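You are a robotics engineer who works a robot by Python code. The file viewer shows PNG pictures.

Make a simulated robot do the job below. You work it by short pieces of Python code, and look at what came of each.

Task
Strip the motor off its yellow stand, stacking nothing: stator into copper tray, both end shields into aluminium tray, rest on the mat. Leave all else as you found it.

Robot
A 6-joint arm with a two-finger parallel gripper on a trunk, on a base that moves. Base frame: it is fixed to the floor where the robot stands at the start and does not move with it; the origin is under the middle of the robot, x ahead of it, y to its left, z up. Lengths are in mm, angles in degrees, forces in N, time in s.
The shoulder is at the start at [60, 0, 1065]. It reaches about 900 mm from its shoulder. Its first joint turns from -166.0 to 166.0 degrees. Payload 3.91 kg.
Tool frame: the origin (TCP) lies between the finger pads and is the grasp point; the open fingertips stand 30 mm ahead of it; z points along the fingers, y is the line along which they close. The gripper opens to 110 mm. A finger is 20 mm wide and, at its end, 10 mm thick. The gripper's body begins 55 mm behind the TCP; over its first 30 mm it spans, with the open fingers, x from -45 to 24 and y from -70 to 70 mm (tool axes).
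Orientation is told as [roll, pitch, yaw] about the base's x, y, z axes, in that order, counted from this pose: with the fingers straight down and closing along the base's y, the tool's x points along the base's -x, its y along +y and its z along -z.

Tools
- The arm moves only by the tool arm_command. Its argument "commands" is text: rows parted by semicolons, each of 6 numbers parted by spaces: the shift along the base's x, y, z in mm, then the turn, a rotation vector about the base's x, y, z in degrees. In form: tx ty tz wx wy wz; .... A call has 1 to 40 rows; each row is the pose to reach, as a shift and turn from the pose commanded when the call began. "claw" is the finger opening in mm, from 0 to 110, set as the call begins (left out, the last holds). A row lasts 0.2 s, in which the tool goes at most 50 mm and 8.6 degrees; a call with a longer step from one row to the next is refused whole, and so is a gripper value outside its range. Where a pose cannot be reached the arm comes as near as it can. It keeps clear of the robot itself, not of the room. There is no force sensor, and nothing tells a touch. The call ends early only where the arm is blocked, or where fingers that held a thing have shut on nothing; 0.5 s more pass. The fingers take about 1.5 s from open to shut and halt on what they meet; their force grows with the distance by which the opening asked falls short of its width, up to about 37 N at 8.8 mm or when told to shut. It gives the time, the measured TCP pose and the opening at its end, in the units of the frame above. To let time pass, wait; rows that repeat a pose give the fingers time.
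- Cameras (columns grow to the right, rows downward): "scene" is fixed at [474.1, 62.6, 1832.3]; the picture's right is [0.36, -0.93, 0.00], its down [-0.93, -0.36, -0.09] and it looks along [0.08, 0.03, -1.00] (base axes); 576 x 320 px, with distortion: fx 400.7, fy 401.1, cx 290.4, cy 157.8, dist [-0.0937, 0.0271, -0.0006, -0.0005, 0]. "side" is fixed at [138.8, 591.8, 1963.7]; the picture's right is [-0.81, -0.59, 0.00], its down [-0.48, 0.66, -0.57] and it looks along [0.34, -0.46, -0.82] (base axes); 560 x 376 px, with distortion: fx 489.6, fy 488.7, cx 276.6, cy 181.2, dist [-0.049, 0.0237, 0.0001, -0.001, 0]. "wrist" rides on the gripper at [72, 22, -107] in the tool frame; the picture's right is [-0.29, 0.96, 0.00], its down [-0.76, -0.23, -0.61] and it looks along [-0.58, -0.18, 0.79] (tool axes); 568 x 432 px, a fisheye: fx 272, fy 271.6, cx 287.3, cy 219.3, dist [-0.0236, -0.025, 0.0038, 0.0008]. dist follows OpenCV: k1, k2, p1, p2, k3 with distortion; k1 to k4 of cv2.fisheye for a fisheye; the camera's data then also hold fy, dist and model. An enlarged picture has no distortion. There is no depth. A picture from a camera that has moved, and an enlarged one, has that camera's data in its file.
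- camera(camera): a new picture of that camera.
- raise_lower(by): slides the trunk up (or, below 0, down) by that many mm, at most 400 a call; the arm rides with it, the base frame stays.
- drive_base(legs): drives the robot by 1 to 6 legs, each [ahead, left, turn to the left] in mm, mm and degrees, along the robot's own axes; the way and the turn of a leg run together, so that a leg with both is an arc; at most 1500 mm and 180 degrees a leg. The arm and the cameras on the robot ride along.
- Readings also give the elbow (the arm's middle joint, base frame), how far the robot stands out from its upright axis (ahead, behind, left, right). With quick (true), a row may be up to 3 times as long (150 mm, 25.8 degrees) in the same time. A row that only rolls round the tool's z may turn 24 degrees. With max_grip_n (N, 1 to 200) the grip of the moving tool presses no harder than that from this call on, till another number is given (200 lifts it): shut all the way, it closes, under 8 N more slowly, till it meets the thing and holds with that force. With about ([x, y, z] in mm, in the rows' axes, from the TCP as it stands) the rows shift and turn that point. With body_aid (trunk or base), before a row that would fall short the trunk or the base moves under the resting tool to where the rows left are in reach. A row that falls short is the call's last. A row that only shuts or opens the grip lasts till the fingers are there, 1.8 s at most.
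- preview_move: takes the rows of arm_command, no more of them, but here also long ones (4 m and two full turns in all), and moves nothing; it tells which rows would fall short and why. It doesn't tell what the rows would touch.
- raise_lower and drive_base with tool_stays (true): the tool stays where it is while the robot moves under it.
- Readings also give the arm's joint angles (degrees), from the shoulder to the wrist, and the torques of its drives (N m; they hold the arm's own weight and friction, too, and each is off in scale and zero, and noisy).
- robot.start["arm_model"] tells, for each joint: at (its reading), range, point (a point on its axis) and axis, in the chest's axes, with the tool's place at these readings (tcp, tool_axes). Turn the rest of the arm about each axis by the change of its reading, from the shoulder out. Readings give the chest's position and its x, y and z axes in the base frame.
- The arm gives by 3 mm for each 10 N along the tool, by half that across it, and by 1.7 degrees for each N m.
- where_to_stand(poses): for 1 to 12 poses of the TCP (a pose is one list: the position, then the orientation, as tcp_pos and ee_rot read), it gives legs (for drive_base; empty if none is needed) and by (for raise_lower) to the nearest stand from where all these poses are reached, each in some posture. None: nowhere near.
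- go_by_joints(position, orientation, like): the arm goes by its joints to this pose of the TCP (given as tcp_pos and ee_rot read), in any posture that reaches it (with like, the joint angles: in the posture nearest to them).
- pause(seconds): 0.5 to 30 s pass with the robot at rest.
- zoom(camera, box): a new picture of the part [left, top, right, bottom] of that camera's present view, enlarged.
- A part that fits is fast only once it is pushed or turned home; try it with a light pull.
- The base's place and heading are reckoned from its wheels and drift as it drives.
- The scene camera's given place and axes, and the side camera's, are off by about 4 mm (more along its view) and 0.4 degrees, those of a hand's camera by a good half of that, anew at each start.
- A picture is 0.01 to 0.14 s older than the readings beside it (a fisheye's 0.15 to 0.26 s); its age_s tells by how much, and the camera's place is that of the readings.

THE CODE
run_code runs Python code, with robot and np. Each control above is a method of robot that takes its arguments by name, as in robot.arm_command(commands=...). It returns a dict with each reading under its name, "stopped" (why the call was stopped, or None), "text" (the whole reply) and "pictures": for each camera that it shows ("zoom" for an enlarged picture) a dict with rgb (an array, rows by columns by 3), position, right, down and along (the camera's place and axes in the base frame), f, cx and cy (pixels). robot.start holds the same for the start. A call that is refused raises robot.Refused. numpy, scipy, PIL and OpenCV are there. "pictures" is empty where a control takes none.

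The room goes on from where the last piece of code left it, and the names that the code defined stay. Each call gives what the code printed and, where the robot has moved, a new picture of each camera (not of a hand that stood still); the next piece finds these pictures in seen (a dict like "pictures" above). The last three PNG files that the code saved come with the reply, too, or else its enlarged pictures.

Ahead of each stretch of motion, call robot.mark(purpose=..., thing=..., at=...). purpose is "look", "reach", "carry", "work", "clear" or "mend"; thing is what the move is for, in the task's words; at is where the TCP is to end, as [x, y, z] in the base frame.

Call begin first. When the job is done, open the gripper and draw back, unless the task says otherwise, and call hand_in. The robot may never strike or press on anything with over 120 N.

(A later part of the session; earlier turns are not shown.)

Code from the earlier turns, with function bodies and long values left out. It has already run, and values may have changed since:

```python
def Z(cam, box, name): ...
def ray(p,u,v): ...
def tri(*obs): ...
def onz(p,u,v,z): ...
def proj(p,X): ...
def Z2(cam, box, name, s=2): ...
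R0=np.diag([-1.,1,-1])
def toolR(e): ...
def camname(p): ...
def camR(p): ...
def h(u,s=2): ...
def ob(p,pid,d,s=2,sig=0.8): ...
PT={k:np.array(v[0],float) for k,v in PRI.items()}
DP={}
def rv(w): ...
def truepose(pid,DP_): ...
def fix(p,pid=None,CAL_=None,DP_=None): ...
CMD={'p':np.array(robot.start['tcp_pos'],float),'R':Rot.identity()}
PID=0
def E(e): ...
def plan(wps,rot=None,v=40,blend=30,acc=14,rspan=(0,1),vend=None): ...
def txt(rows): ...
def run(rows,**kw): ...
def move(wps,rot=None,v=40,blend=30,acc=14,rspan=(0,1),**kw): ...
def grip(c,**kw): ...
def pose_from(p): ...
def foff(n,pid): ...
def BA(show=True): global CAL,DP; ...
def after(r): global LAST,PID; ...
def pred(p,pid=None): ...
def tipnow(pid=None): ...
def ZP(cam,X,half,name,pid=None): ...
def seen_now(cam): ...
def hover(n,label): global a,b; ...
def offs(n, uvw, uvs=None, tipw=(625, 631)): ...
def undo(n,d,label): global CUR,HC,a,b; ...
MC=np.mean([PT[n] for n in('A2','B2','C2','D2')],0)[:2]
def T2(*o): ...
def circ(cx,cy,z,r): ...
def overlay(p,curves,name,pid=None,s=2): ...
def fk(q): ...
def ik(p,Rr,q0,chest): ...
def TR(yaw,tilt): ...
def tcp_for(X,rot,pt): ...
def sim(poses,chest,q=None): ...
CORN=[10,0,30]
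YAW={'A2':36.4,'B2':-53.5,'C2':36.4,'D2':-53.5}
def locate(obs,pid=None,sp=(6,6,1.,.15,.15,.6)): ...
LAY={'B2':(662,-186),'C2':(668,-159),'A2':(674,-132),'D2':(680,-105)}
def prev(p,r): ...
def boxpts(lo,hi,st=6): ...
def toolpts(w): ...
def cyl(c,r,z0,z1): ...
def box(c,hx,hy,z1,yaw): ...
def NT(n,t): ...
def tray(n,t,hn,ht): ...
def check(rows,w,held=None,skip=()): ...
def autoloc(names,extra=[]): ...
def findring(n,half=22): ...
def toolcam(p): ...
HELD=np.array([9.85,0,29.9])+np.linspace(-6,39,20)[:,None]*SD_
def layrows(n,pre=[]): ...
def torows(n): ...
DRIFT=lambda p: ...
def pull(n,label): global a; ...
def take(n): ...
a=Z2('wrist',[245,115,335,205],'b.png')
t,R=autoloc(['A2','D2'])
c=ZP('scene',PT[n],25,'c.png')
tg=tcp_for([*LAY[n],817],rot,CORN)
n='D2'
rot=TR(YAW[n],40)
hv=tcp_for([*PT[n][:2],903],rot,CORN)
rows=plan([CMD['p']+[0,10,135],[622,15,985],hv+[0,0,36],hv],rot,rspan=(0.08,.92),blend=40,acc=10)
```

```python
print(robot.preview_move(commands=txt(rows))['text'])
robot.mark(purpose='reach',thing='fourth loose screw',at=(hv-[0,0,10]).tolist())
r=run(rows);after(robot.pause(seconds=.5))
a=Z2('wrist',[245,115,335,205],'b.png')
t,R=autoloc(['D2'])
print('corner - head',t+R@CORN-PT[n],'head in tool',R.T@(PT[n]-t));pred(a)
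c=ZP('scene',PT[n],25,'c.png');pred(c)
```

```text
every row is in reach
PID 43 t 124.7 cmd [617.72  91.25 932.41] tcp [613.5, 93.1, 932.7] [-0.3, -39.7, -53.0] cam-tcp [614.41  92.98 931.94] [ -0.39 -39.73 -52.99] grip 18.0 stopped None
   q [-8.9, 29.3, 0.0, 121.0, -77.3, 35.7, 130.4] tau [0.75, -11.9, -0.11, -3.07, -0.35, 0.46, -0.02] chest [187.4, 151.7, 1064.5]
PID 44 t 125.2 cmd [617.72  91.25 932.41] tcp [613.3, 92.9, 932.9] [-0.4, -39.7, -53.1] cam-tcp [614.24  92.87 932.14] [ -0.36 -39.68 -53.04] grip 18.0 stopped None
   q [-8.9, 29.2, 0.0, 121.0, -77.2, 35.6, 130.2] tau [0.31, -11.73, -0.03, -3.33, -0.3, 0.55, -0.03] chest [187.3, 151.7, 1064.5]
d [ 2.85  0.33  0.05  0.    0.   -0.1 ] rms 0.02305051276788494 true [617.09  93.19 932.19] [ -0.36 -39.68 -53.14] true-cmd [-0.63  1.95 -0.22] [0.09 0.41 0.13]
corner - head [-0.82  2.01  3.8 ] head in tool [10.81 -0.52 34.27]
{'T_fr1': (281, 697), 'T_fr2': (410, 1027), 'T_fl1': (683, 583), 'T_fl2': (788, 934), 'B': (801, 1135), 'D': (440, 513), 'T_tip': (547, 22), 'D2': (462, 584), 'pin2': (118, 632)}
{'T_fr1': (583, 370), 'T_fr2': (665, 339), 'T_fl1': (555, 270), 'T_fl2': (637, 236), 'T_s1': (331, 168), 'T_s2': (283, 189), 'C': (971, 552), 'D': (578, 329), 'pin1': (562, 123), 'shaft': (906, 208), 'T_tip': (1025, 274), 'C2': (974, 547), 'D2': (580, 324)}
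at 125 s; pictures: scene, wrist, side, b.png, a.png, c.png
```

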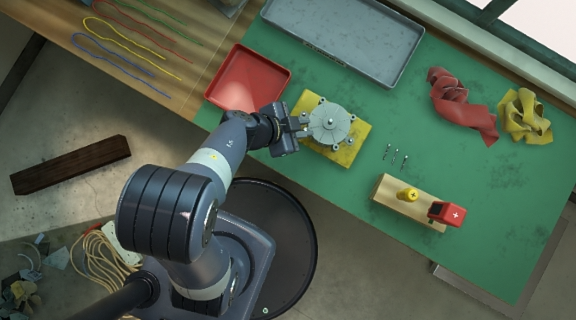

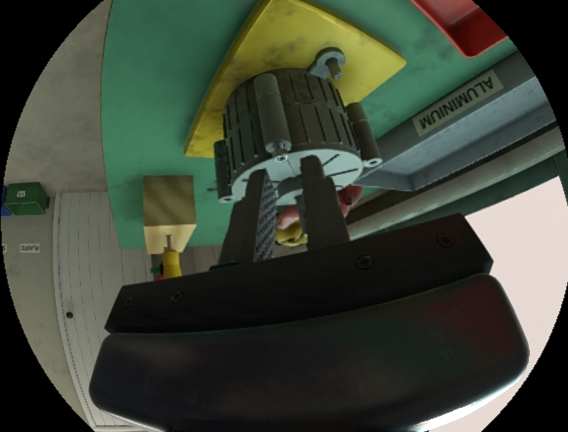

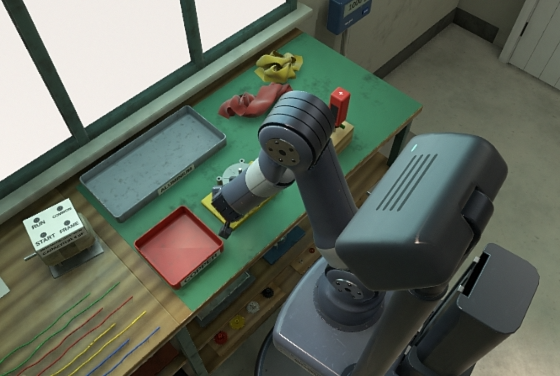

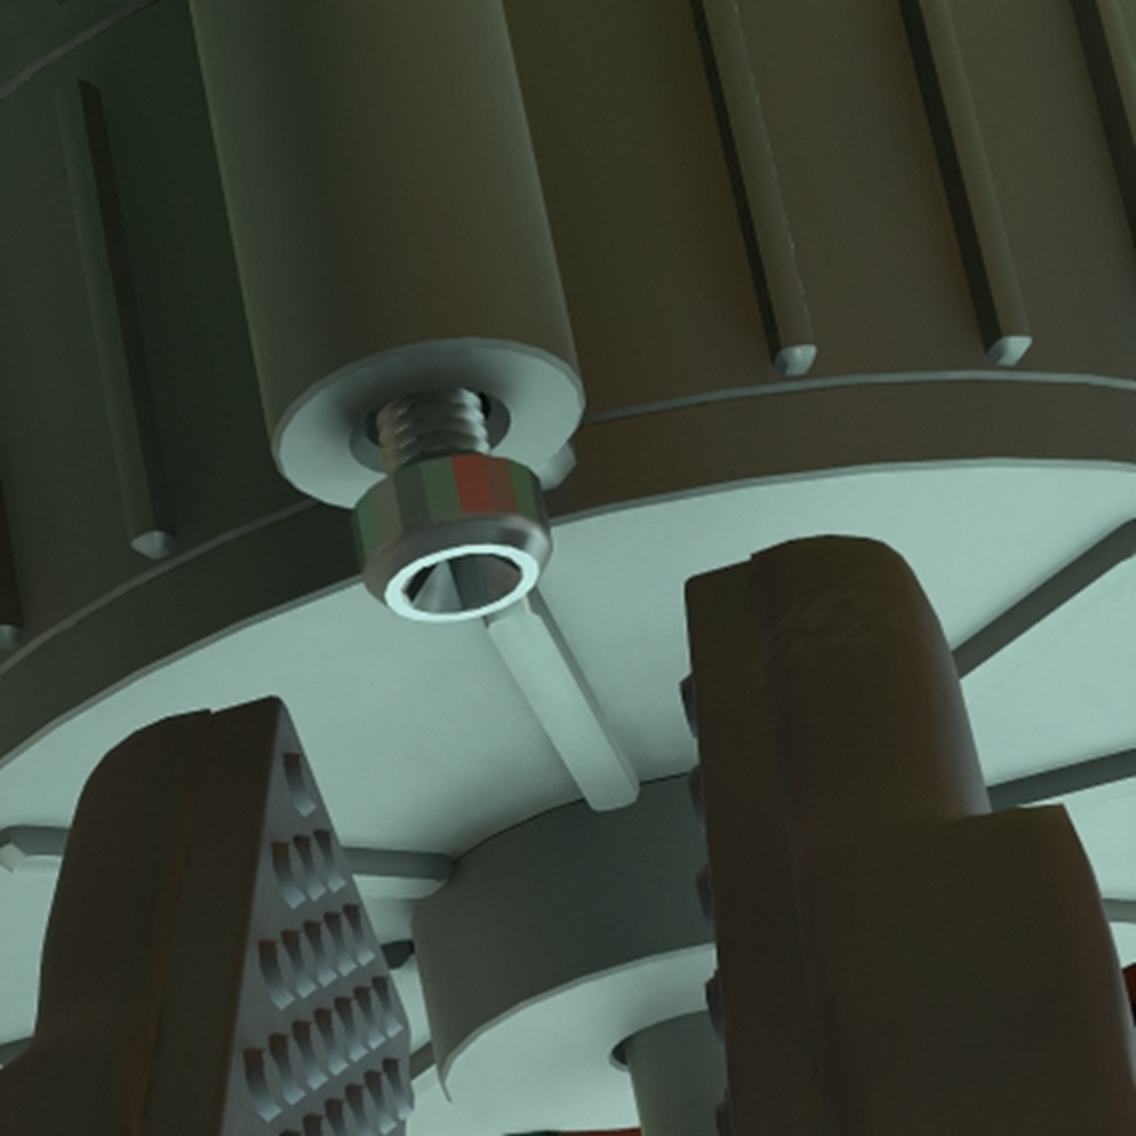

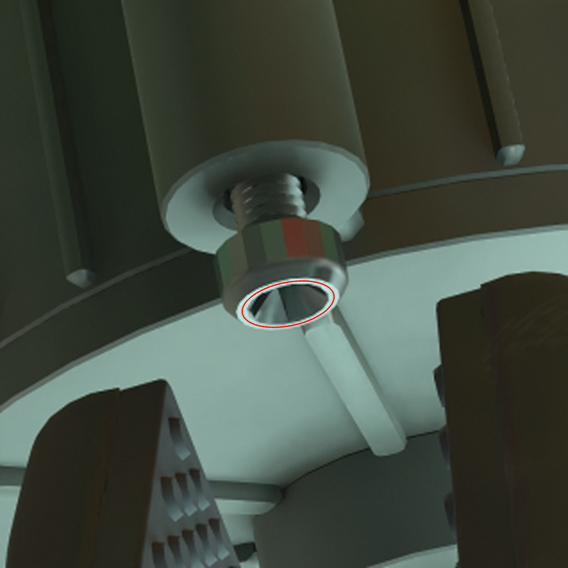

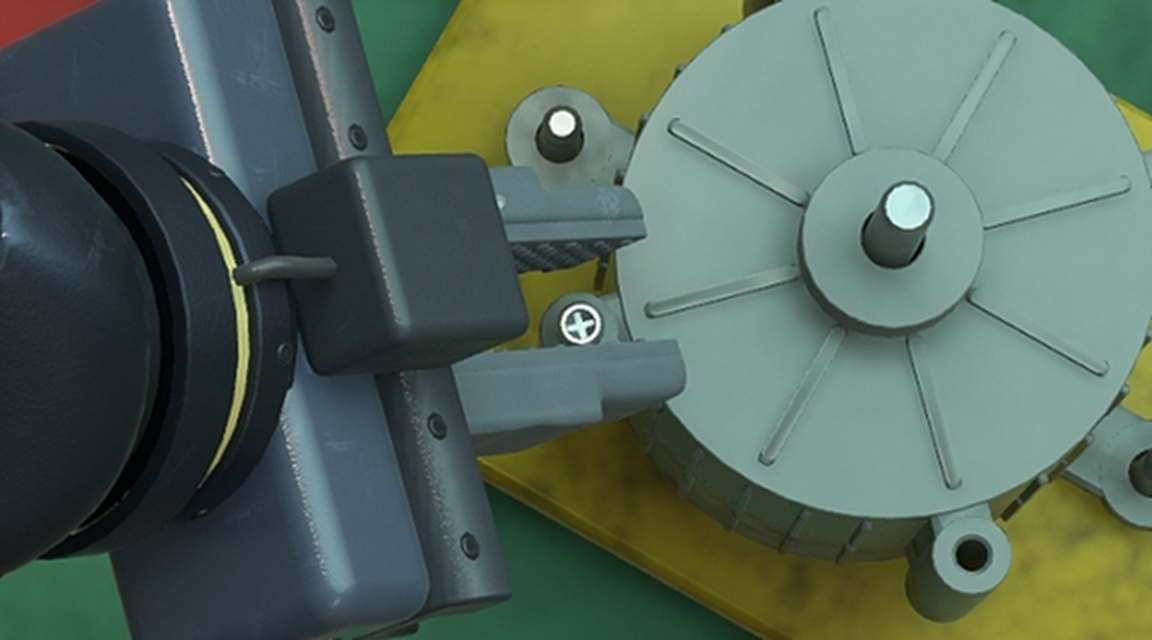

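```python
t,R=locate([(a,dict(D2=(462,583))),(c,dict(T_fl2=(645,236),T_fr2=(674,340)))],sp=(3,3,1,.2,.2,.3))
print('corner - head',t+R@CORN-PT[n])
pull(n,'fourth')
rot=TR(0,-36);tg=tcp_for([*LAY[n],817],rot,CORN)
rows=plan([[615,10,992],tg+[-3,-8,130],tg],rot,blend=40,acc=10,rspan=(0.0,.88));check(rows,8,HELD)
```

```text
d [ 3.52 -1.06 -0.65  0.01 -0.01 -0.11] rms 0.30594762988365387 true [617.76  91.8  931.49] [ -0.34 -39.68 -53.16] true-cmd [ 0.04  0.56 -0.92] [0.1  0.4  0.12]
corner - head [-0.15  0.63  3.11]
go [ 0.04 -0.65 -9.08]
PID 45 t 126.3 cmd [617.76  90.6  923.33] tcp [614.0, 91.3, 923.3] [-0.4, -39.7, -53.1] cam-tcp [613.74  91.28 923.6 ] [ -0.28 -39.68 -53.1 ] grip 18.0 stopped None
   q [-8.8, 30.9, 0.0, 121.1, -79.8, 35.2, 133.3] tau [-0.01, -11.27, -0.06, -2.86, -0.42, 0.49, 0.04] chest [187.3, 151.7, 1064.5]
PID 46 t 127.3 cmd [617.76  90.6  923.33] tcp [614.2, 90.8, 923.1] [-0.5, -39.7, -53.1] cam-tcp [614.07  90.84 923.4 ] [ -0.37 -39.67 -53.06] grip 8.2 stopped None
   q [-8.7, 31.0, 0.0, 121.0, -79.7, 35.2, 133.2] tau [0.84, -11.57, -0.08, -2.9, -0.48, 0.69, 0.04] chest [187.3, 151.7, 1064.5]
PID 47 t 129.1 cmd [617.76  90.6  973.33] tcp [615.9, 91.7, 973.0] [-0.5, -39.7, -53.1] cam-tcp [613.28  90.25 972.68] [ -0.46 -39.73 -53.04] grip 8.2 stopped None
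   q [-8.8, 21.9, 0.0, 119.8, -66.5, 38.3, 116.7] tau [-0.1, -10.74, -0.15, -4.0, -0.37, 0.51, -0.02] chest [187.3, 151.7, 1064.4]
16 rows; near: {('held', 'motor'): (13.2, 17), ('held', 'earD2'): (14.1, 0), ('fingers', 'mat'): (2.2, 16), ('fingers', 'stand'): (10.7, 16), ('held', 'mat'): (4.6, 16), ('body', 'earB2'): (24.9, 16)}
at 129 s; pictures: scene, wrist, side, a.png, b.png
```

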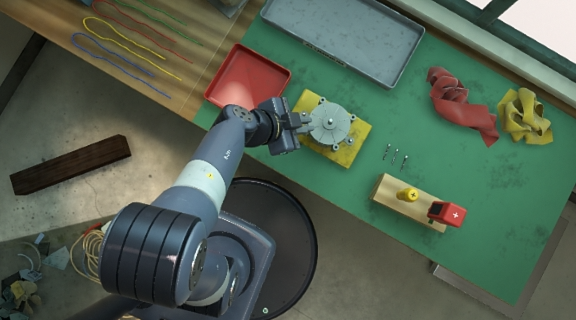

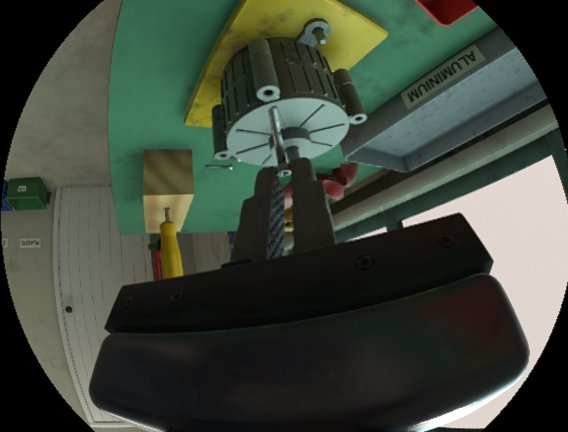

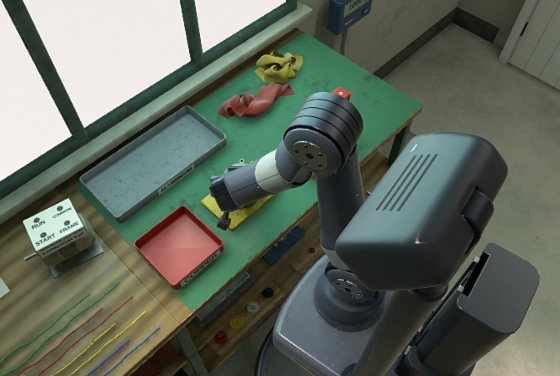

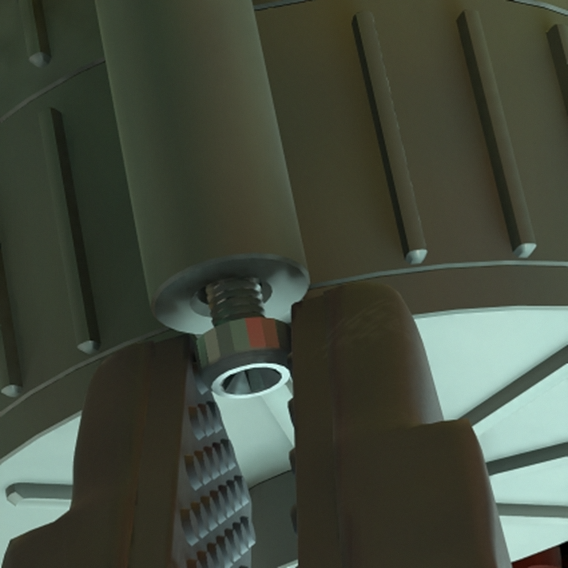

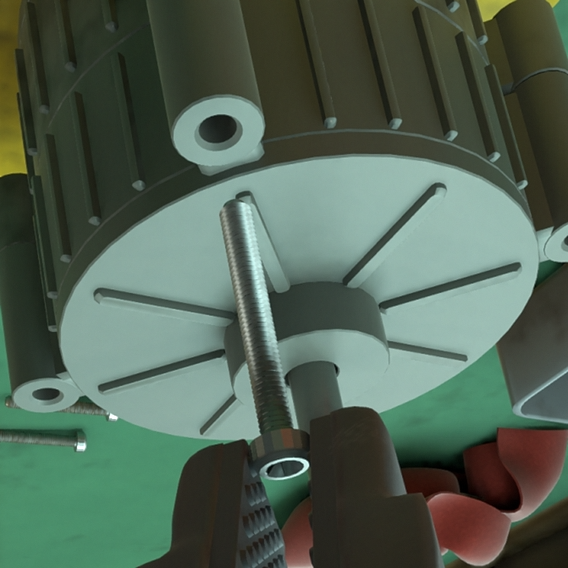

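```python
r=run(rows)
robot.mark(purpose='clear',thing='fourth screw',at=(CMD['p']+[0,0,60]).tolist())
r=grip(17)
HUB=np.array([659.3,34.5,904.8]);PT['hub']=HUB
rot=TR(-4,0);hv=HUB+[0,-.4,30+6]
rows=plan([CMD['p']+[0,0,135],hv+[0,0,52],hv],rot,rspan=(0.08,.8),blend=35,acc=10);check(rows,48)
```

```text
PID 48 t 132.8 cmd [ 705.73 -105.    835.39] tcp [702.7, -103.7, 835.6] [-0.1, 36.1, 0.2] cam-tcp [ 702.39 -103.85  833.79] [ 0.09 36.13  0.13] grip 8.2 stopped None
   q [24.1, 75.5, 0.0, 42.3, -14.0, 95.7, -21.2] tau [0.93, -22.4, -0.04, -5.73, -0.36, 0.66, -0.06] chest [187.9, 149.6, 1064.4]
PID 49 t 133.3 cmd [ 705.73 -105.    835.39] tcp [703.4, -105.0, 835.8] [-0.1, 36.1, 0.2] cam-tcp [ 702.57 -105.84  835.71] [ 0.04 36.11  0.21] grip 17.1 stopped None
   q [24.2, 75.6, 0.0, 42.1, -14.0, 95.8, -21.3] tau [0.34, -23.4, -0.06, -5.43, -0.27, 0.73, 0.0] chest [188.0, 149.6, 1064.4]
12 rows; near: {('fingers', 'mat'): (2.2, 0), ('fingers', 'stand'): (0.0, 0), ('body', 'earB2'): (24.9, 0), ('fingers', 'shaft'): (16.2, 22), ('fingers', 'motor'): (17.3, 12), ('fingers', 'hub'): (8.9, 12)}
at 133 s; pictures: scene, wrist, side
```

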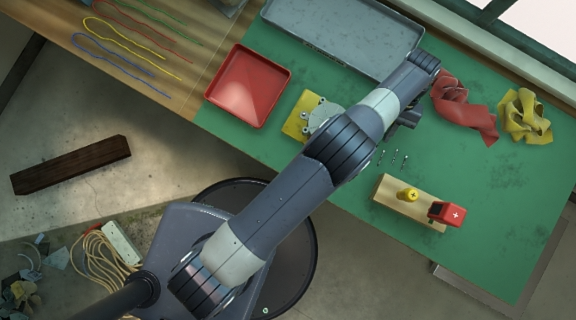

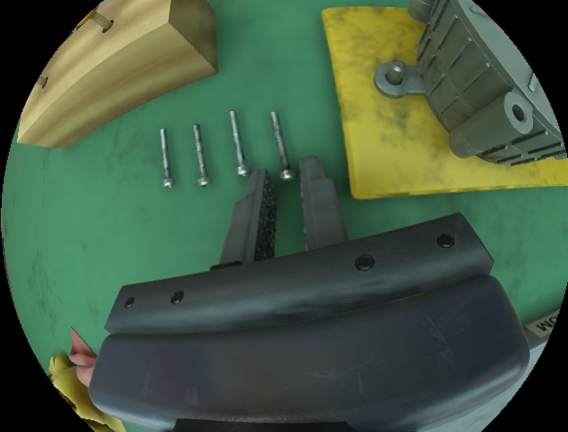

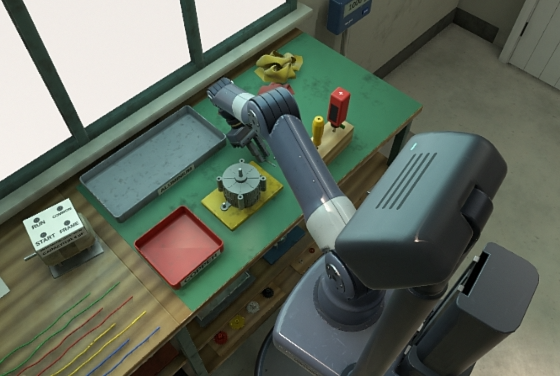

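```python
r=move(CMD['p']+[0,0,35],acc=14)
robot.mark(purpose='reach',thing='upper end shield',at=(HUB+[0,0,20.5]).tolist())
rows=plan([CMD['p']+[0,0,100],hv+[0,0,52],hv],rot,rspan=(0.0,.8),blend=35,acc=10);check(rows,48)
r=run(rows,claw=48);after(robot.pause(seconds=.5))
a=Z2('wrist',[200,60,370,230],'a.png');DP[PID]=DRIFT(0);pred(a)
b=ZP('side',HUB,30,'b.png');pred(b)
```

```text
PID 50 t 134.3 cmd [ 705.73 -105.    870.39] tcp [703.0, -104.0, 869.9] [0.1, 36.2, 0.3] cam-tcp [ 702.36 -105.67  869.56] [-0.08 36.17  0.18] grip 17.1 stopped None
   q [24.1, 71.9, 0.0, 43.2, -14.1, 98.3, -21.9] tau [0.56, -23.24, -0.13, -5.54, -0.31, 0.76, 0.03] chest [187.9, 149.6, 1064.3]
11 rows; near: {('fingers', 'stand'): (24.2, 0), ('fingers', 'shaft'): (16.2, 20), ('fingers', 'motor'): (17.3, 11), ('fingers', 'hub'): (8.9, 11)}
PID 51 t 136.8 cmd [659.3  34.1 940.8] tcp [656.2, 35.6, 942.1] [-0.2, 0.2, -3.7] cam-tcp [656.26  33.5  939.28] [-0.04  0.18 -3.74] grip 48.2 stopped None
   q [16.2, 34.7, 0.0, 94.4, -0.1, 51.1, -12.1] tau [0.6, -14.81, -0.14, -5.1, 0.02, 0.04, -0.04] chest [187.4, 150.0, 1064.4]
PID 52 t 137.3 cmd [659.3  34.1 940.8] tcp [656.2, 35.6, 942.2] [-0.2, 0.2, -3.7] cam-tcp [656.29  33.4  939.51] [-0.04  0.17 -3.74] grip 48.2 stopped None
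   q [16.2, 34.6, 0.0, 94.3, -0.1, 51.1, -12.1] tau [0.21, -14.96, -0.09, -5.35, -0.04, 0.1, 0.0] chest [187.4, 150.0, 1064.4]
{'T_fr1': (322, 824), 'T_fr2': (393, 975), 'T_fl1': (811, 686), 'T_fl2': (850, 859), 'A': (1014, 1016), 'B': (351, 1129), 'C': (83, 463), 'D': (969, 254), 'pin1': (1105, 491), 'shaft': (606, 973), 'T_tip': (591, 462), 'A2': (1021, 1037), 'C2': (76, 479), 'D2': (978, 268), 'pin2': (137, 696), 'hub': (605, 812)}
{'T_fr1': (686, 314), 'T_fr2': (619, 269), 'T_fl1': (528, 460), 'T_fl2': (460, 413), 'T_s1': (390, 247), 'T_s2': (431, 276), 'A': (294, 409), 'B': (581, 187), 'C': (850, 406), 'D': (563, 639), 'pin1': (358, 732), 'shaft': (561, 298), 'T_tip': (604, 717), 'A2': (291, 398), 'B2': (578, 176), 'C2': (847, 396), 'D2': (560, 628), 'pin2': (805, 373), 'hub': (570, 383)}
at 137 s; pictures: scene, wrist, side, a.png, b.png
```

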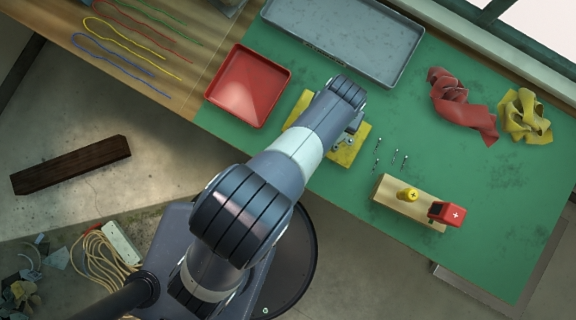

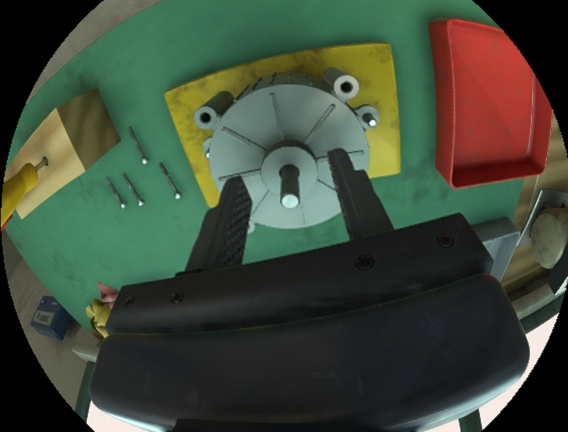

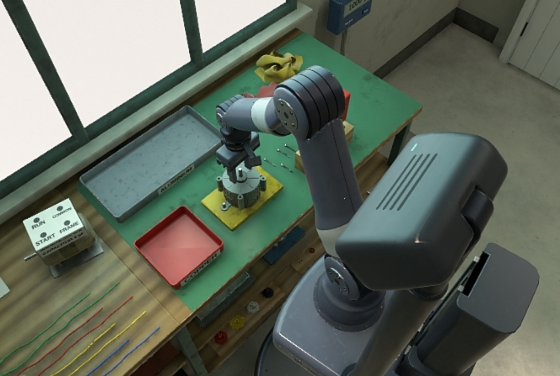

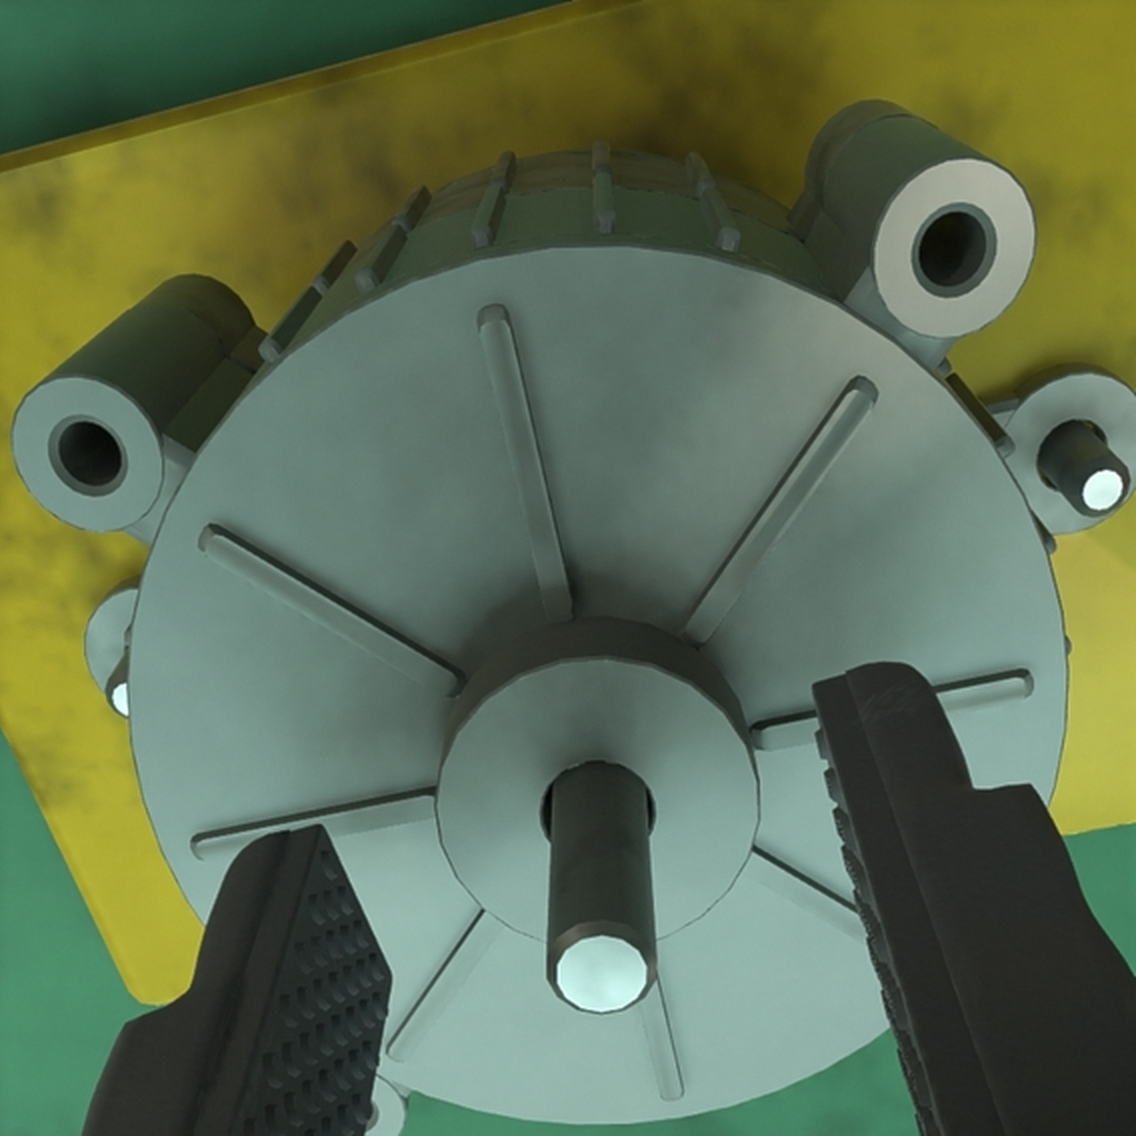

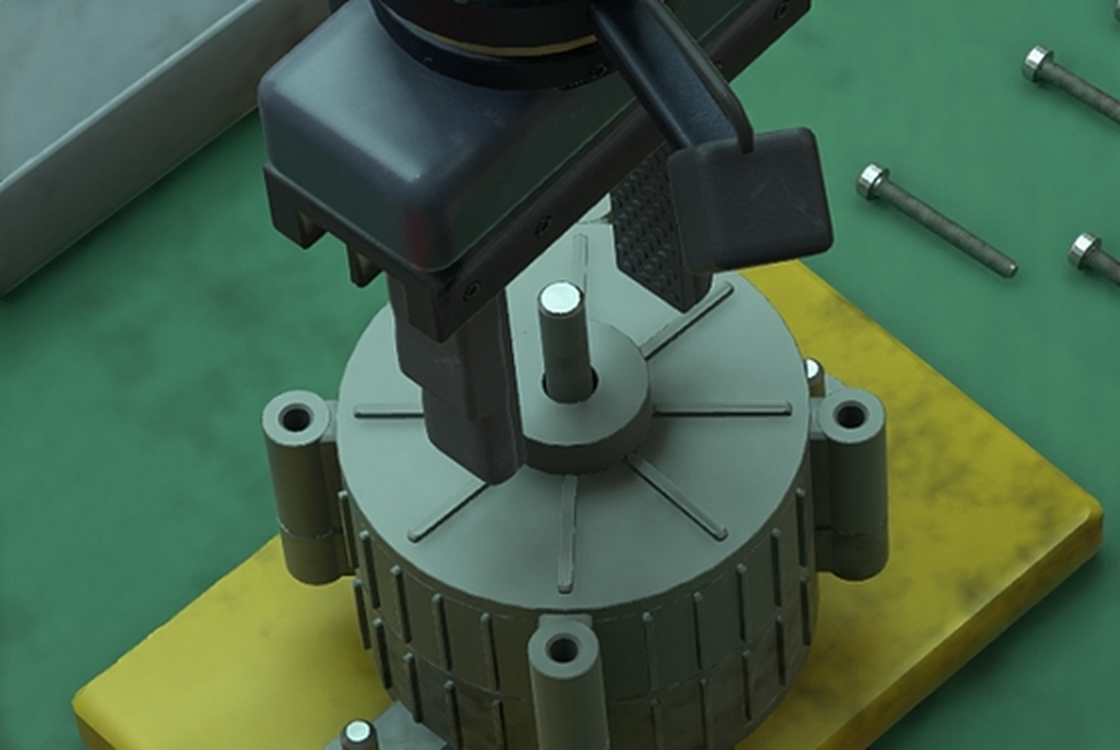

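```python
s1=Z2('scene',[355,130,425,185],'b.png')
PT['eC']=np.array([611.9,-1.1,890.9]);PT['eD']=np.array([624.4,81.9,890.9])
t,R=locate([(a,dict(shaft=(601,973),hub=(598,806),pin1=(1102,489),eC=(89,455),eD=(954,249))),(b,dict(T_fr1=(683,312),T_fr2=(616,266)))],sp=(3,3,1,.2,.2,.3))
d=HUB+[0,0,-9.3+30]-t;print(d)
r=move([CMD['p']+[d[0],d[1],-6],CMD['p']+d],v=8,acc=6,blend=2)
r=grip(0,max_grip_n=200)
GH=CMD['p'].copy()
a=Z2('wrist',[200,60,370,230],'a.png',1)
```

```text
d [ 3.4  -0.3   0.6  -0.06 -0.06 -0.1 ] rms 0.8734735991287241 true [659.68  33.1  940.11] [-0.1   0.11 -3.84] true-cmd [ 0.38 -0.99 -0.69] [-0.09  0.11  0.16]
[ -0.38   1.4  -14.61]
PID 53 t 138.2 cmd [658.92  35.5  926.19] tcp [656.3, 36.4, 925.2] [-0.2, 0.2, -3.7] cam-tcp [654.88  35.38 925.6 ] [-0.03  0.25 -3.86] grip 48.2 stopped None
   q [15.9, 36.4, 0.0, 94.9, -0.1, 48.8, -11.9] tau [0.17, -15.29, -0.01, -5.2, -0.02, 0.06, 0.01] chest [187.5, 150.0, 1064.4]
PID 54 t 139.0 cmd [658.92  35.5  926.19] tcp [656.3, 36.0, 925.9] [-0.2, 0.2, -3.7] cam-tcp [657.65  36.48 925.54] [-0.07  0.32 -3.64] grip 33.2 stopped None
   q [16.0, 36.3, 0.0, 94.9, -0.1, 48.9, -11.9] tau [0.57, -14.42, -0.11, -4.27, -0.21, 0.23, 0.02] chest [187.5, 150.1, 1064.4]
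at 139 s; pictures: scene, wrist, side, b.png, a.png
```

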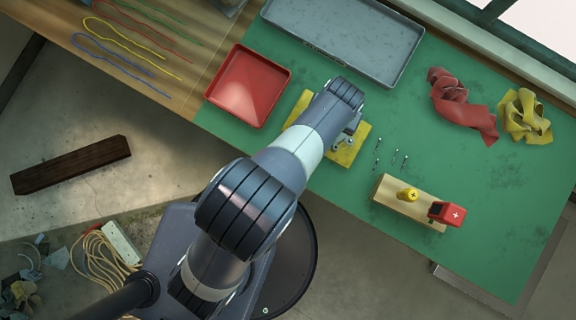

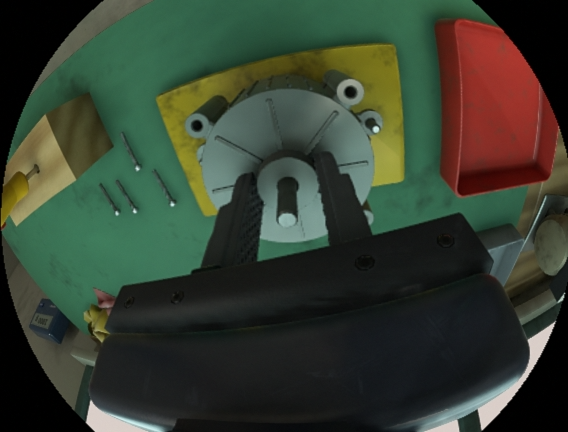

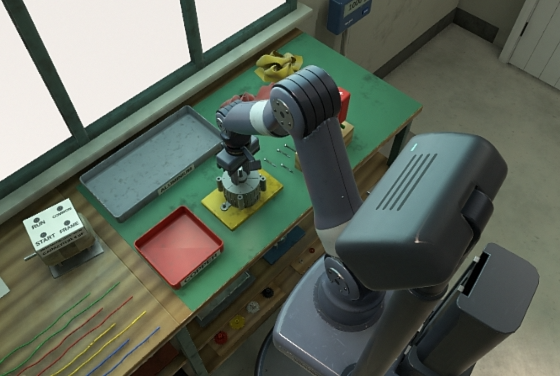

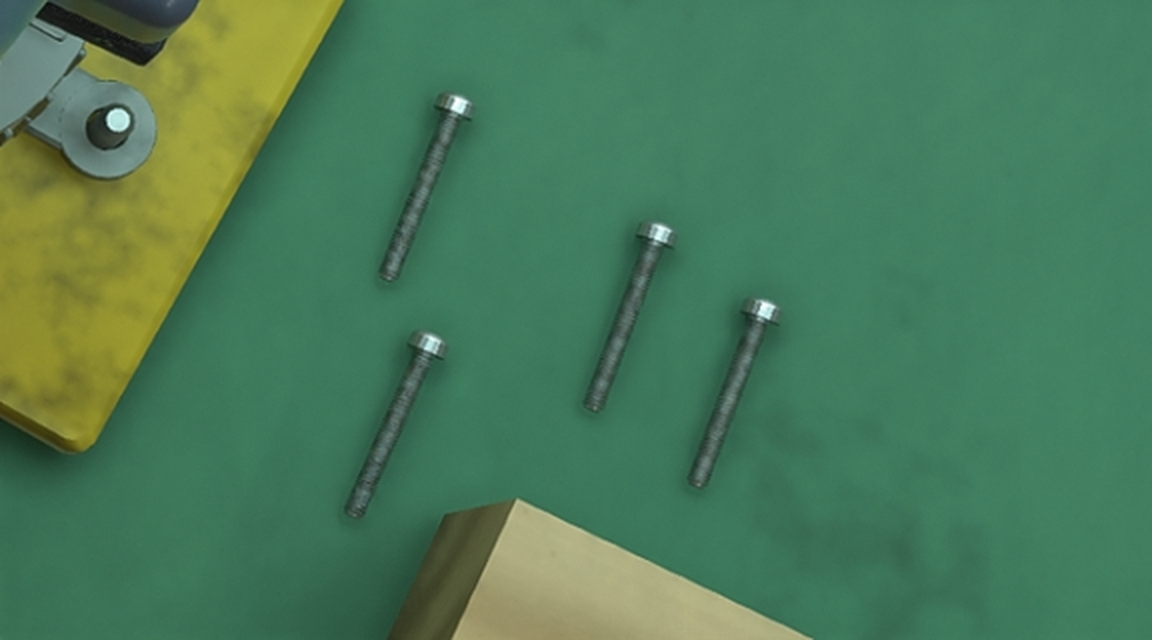

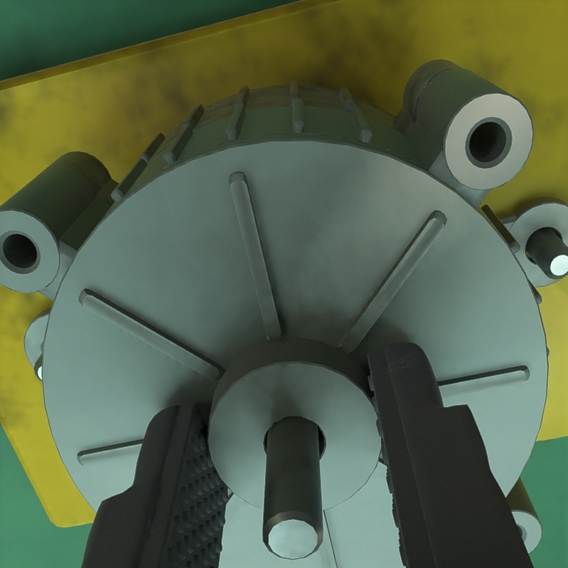

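```python
UP=np.r_[NT(890,118),877]
robot.mark(purpose='carry',thing='upper end shield to the aluminium tray',at=UP.tolist())
r=move(CMD['p']+[0,0,16],v=6,acc=4)
a=Z2('wrist',[200,60,370,230],'a.png',1);b=ZP('side',HUB-[0,0,30],30,'b.png')
```

```text
PID 55 t 140.2 cmd [658.92  35.5  942.19] tcp [657.0, 36.4, 941.3] [-0.2, 0.3, -3.7] cam-tcp [655.5   35.08 940.17] [-0.07  0.28 -3.7 ] grip 33.2 stopped None
   q [15.9, 34.6, 0.0, 94.3, -0.2, 51.3, -11.8] tau [0.38, -15.36, -0.03, -6.08, 0.05, 0.14, -0.02] chest [187.5, 150.0, 1064.3]
at 140 s; pictures: scene, wrist, side, a.png, b.png
```

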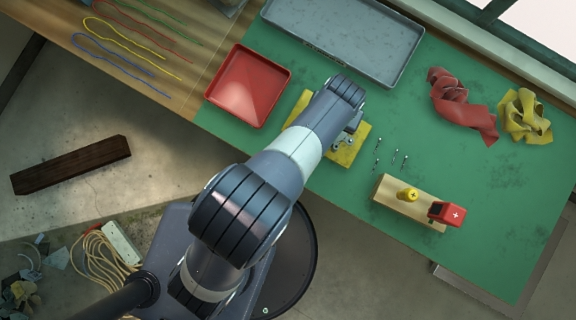

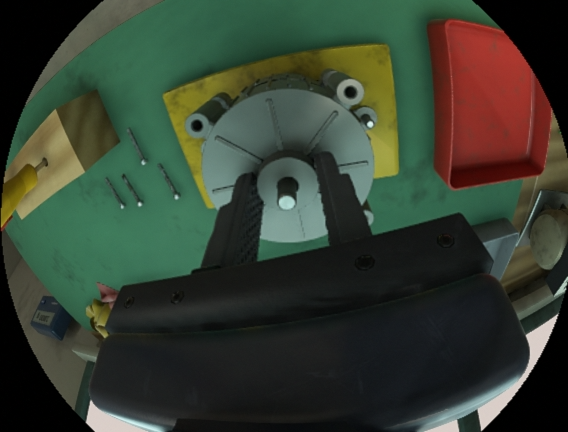

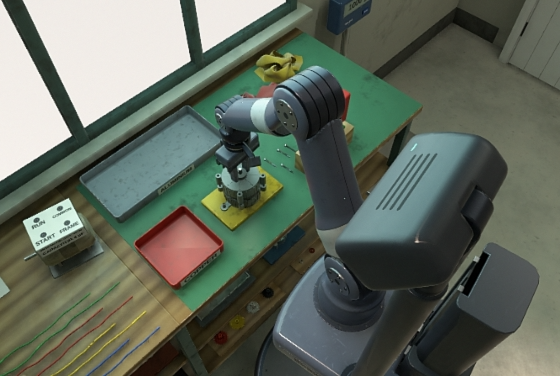

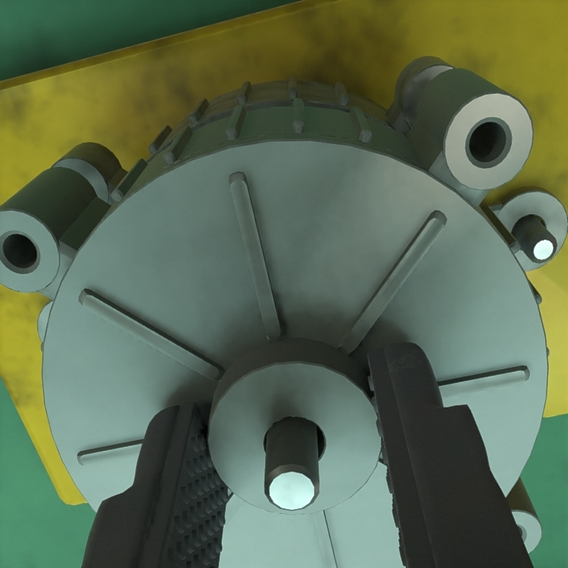

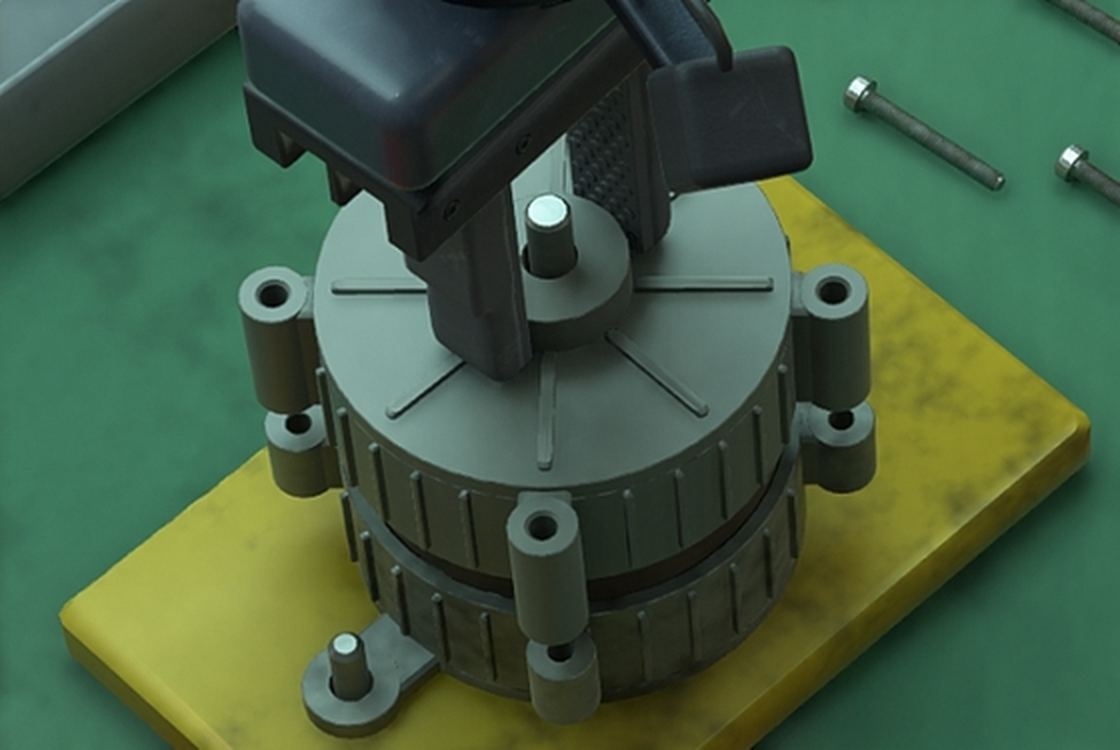

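```python
rows=plan([[GH[0],GH[1],1042],[UP[0]-100,UP[1]+21,1015],[UP[0],UP[1],960],[UP[0],UP[1],888]],rot=-4,blend=26,v=30,acc=8)
R=CMD['R'].as_matrix()@R0
HS=(np.vstack([circ(*HUB[:2],z,52) for z in(855,875,893)]+[circ(*PT[k][:2],855,7.3) for k in LAY])-GH)@R
check(rows,33,HS,skip=('motor','hub','earA2','earB2','earC2','earD2'));print(robot.preview_move(commands=txt(rows))['text'])
print(np.array(rows)[:8,:3]+CMD['p'])
```

```text
18 rows; near: {('fingers', 'shaft'): (10.4, 0), ('held', 'shaft'): (24.6, 7), ('held', 'al'): (17.5, 16), ('held', 'mat'): (13.8, 18)}
every row is in reach
[[ 658.92   35.5   948.23]
 [ 658.92   35.5   961.8 ]
 [ 658.92   35.5   982.91]
 [ 658.92   35.5  1011.19]
 [ 668.05   33.51 1036.08]
 [ 695.17   27.62 1034.94]
 [ 722.32   21.73 1029.66]
 [ 749.46   15.84 1024.38]]
at 140 s; pictures: scene, wrist, side
```

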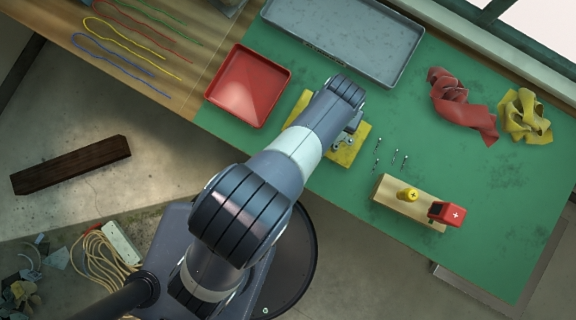

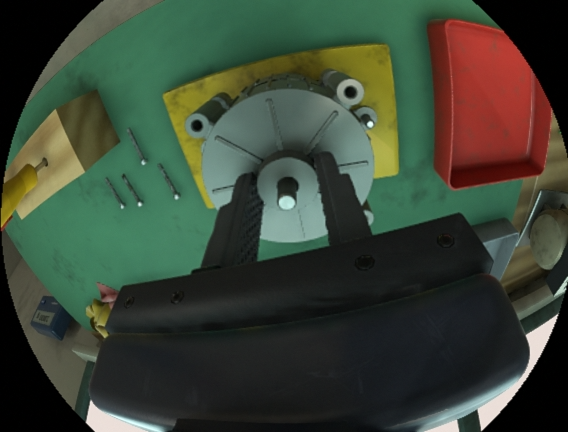

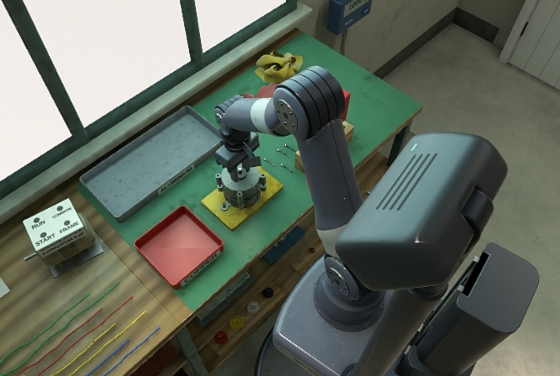

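```python
r=run(rows)
a=ZP('side',UP-[0,0,50],35,'a.png');b=Z2('side',[212,155,272,215],'b.png');c=Z2('scene',[298,93,362,157],'c.png')
```

```text
PID 56 t 144.4 cmd [897.65 -15.63 888.  ] tcp [893.8, -13.8, 886.3] [-0.2, 0.3, -3.7] cam-tcp [894.96 -14.78 886.76] [-0.04  0.29 -3.74] grip 33.2 stopped None
   q [14.6, 74.9, 0.0, 26.2, -0.1, 79.0, -10.6] tau [0.29, -26.42, 0.0, -8.18, -0.04, 0.18, 0.01] chest [188.3, 149.8, 1064.3]
at 144 s; pictures: scene, wrist, side, a.png, b.png, c.png
```

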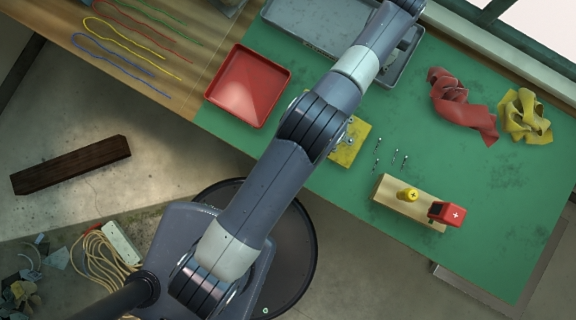

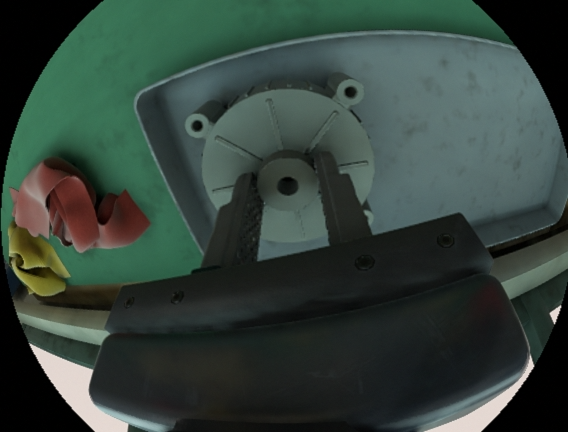

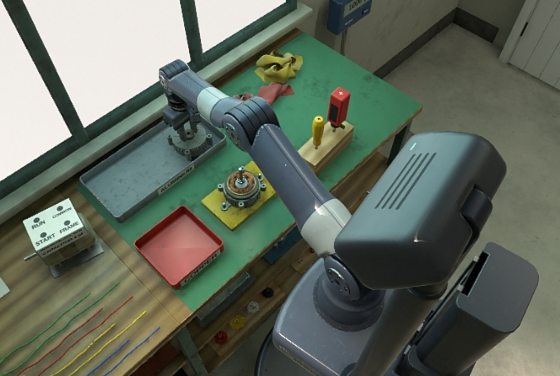

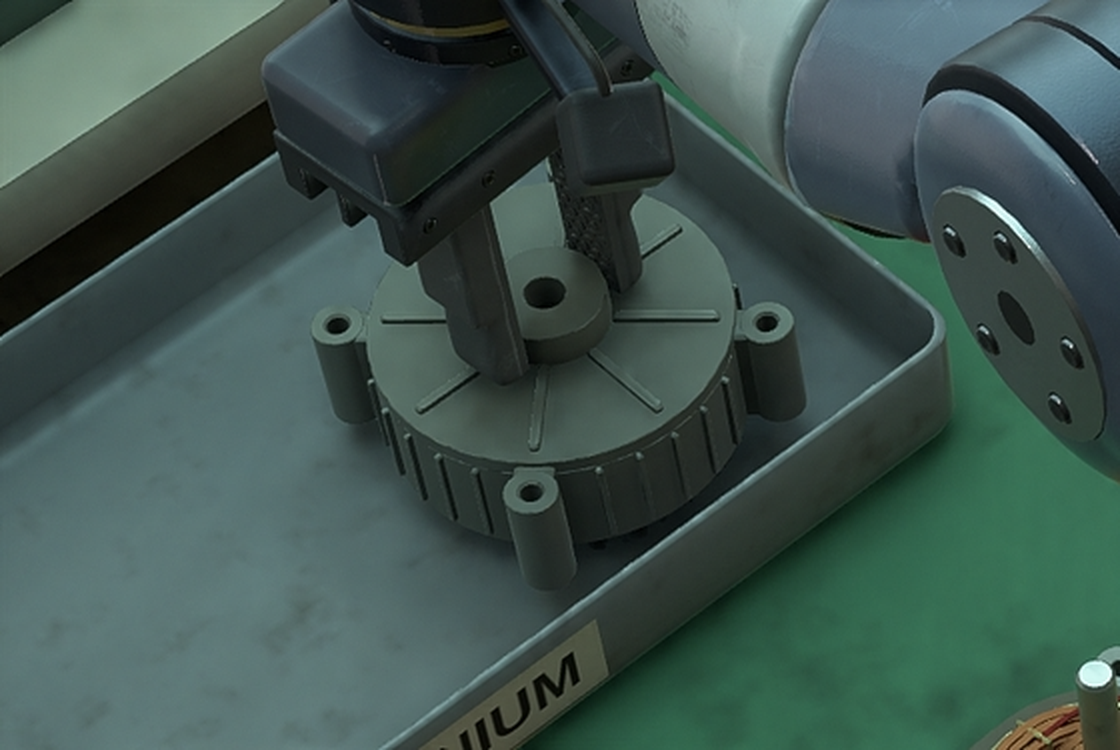

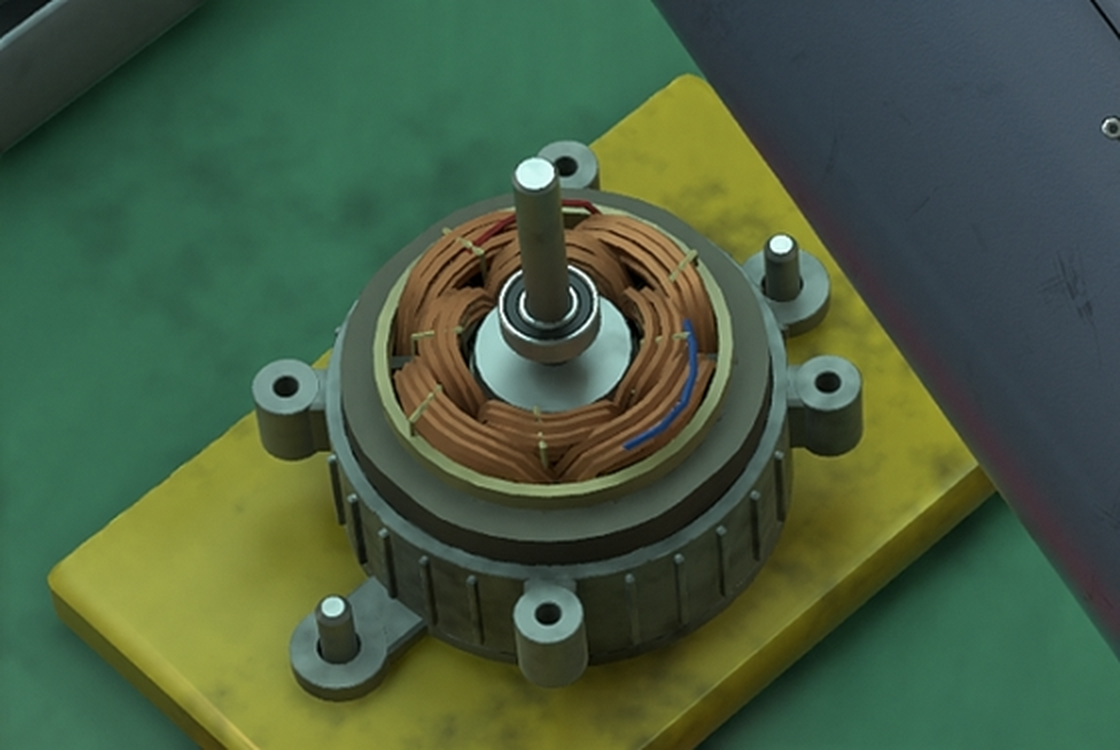

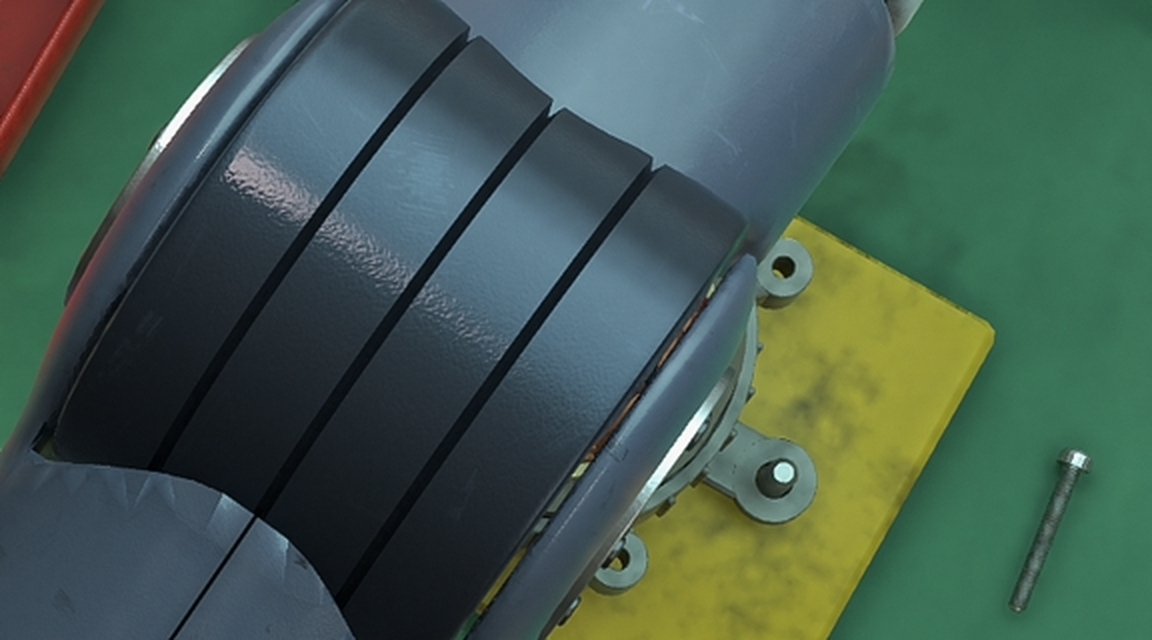

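```python
sI=b
def zof(p,u,v,xy,pid=None):
    o,d=ray(fix(p,pid),h(u),h(v));s=np.dot(np.array(xy)-o[:2],d[:2])/np.dot(d[:2],d[:2]);return o+s*d
for k,uv in dict(A=(284,385),B=(565,166),C=(828,382),D=(548,613)).items(): print(k,zof(sI,*uv,PT[k][:2]))
print('bearing top',zof(sI,549,303,MC),'core top',zof(sI,553,358,MC),'ring',zof(sI,553,349,MC),'stack top',zof(sI,555,365,MC))
r=move([UP[0],UP[1],876],v=5,acc=4)
```

```text
A [707.77  70.01 857.29]
B [695.11 -13.42 857.02]
C [611.66  -0.88 857.22]
D [624.3   82.16 856.79]
bearing top [659.78  34.12 887.3 ] core top [660.04  34.36 866.57] ring [659.89  34.23 869.97] stack top [659.83  34.17 863.83]
PID 57 t 145.5 cmd [897.65 -15.63 876.  ] tcp [894.7, -15.3, 875.9] [-0.2, 0.3, -3.7] cam-tcp [895.49 -14.91 874.74] [-0.05  0.32 -3.58] grip 33.2 stopped None
   q [14.6, 75.9, 0.0, 26.3, -0.1, 78.0, -10.6] tau [0.74, -26.17, -0.06, -7.74, -0.11, 0.19, 0.0] chest [188.3, 149.9, 1064.4]
at 145 s; pictures: scene, wrist, side
```

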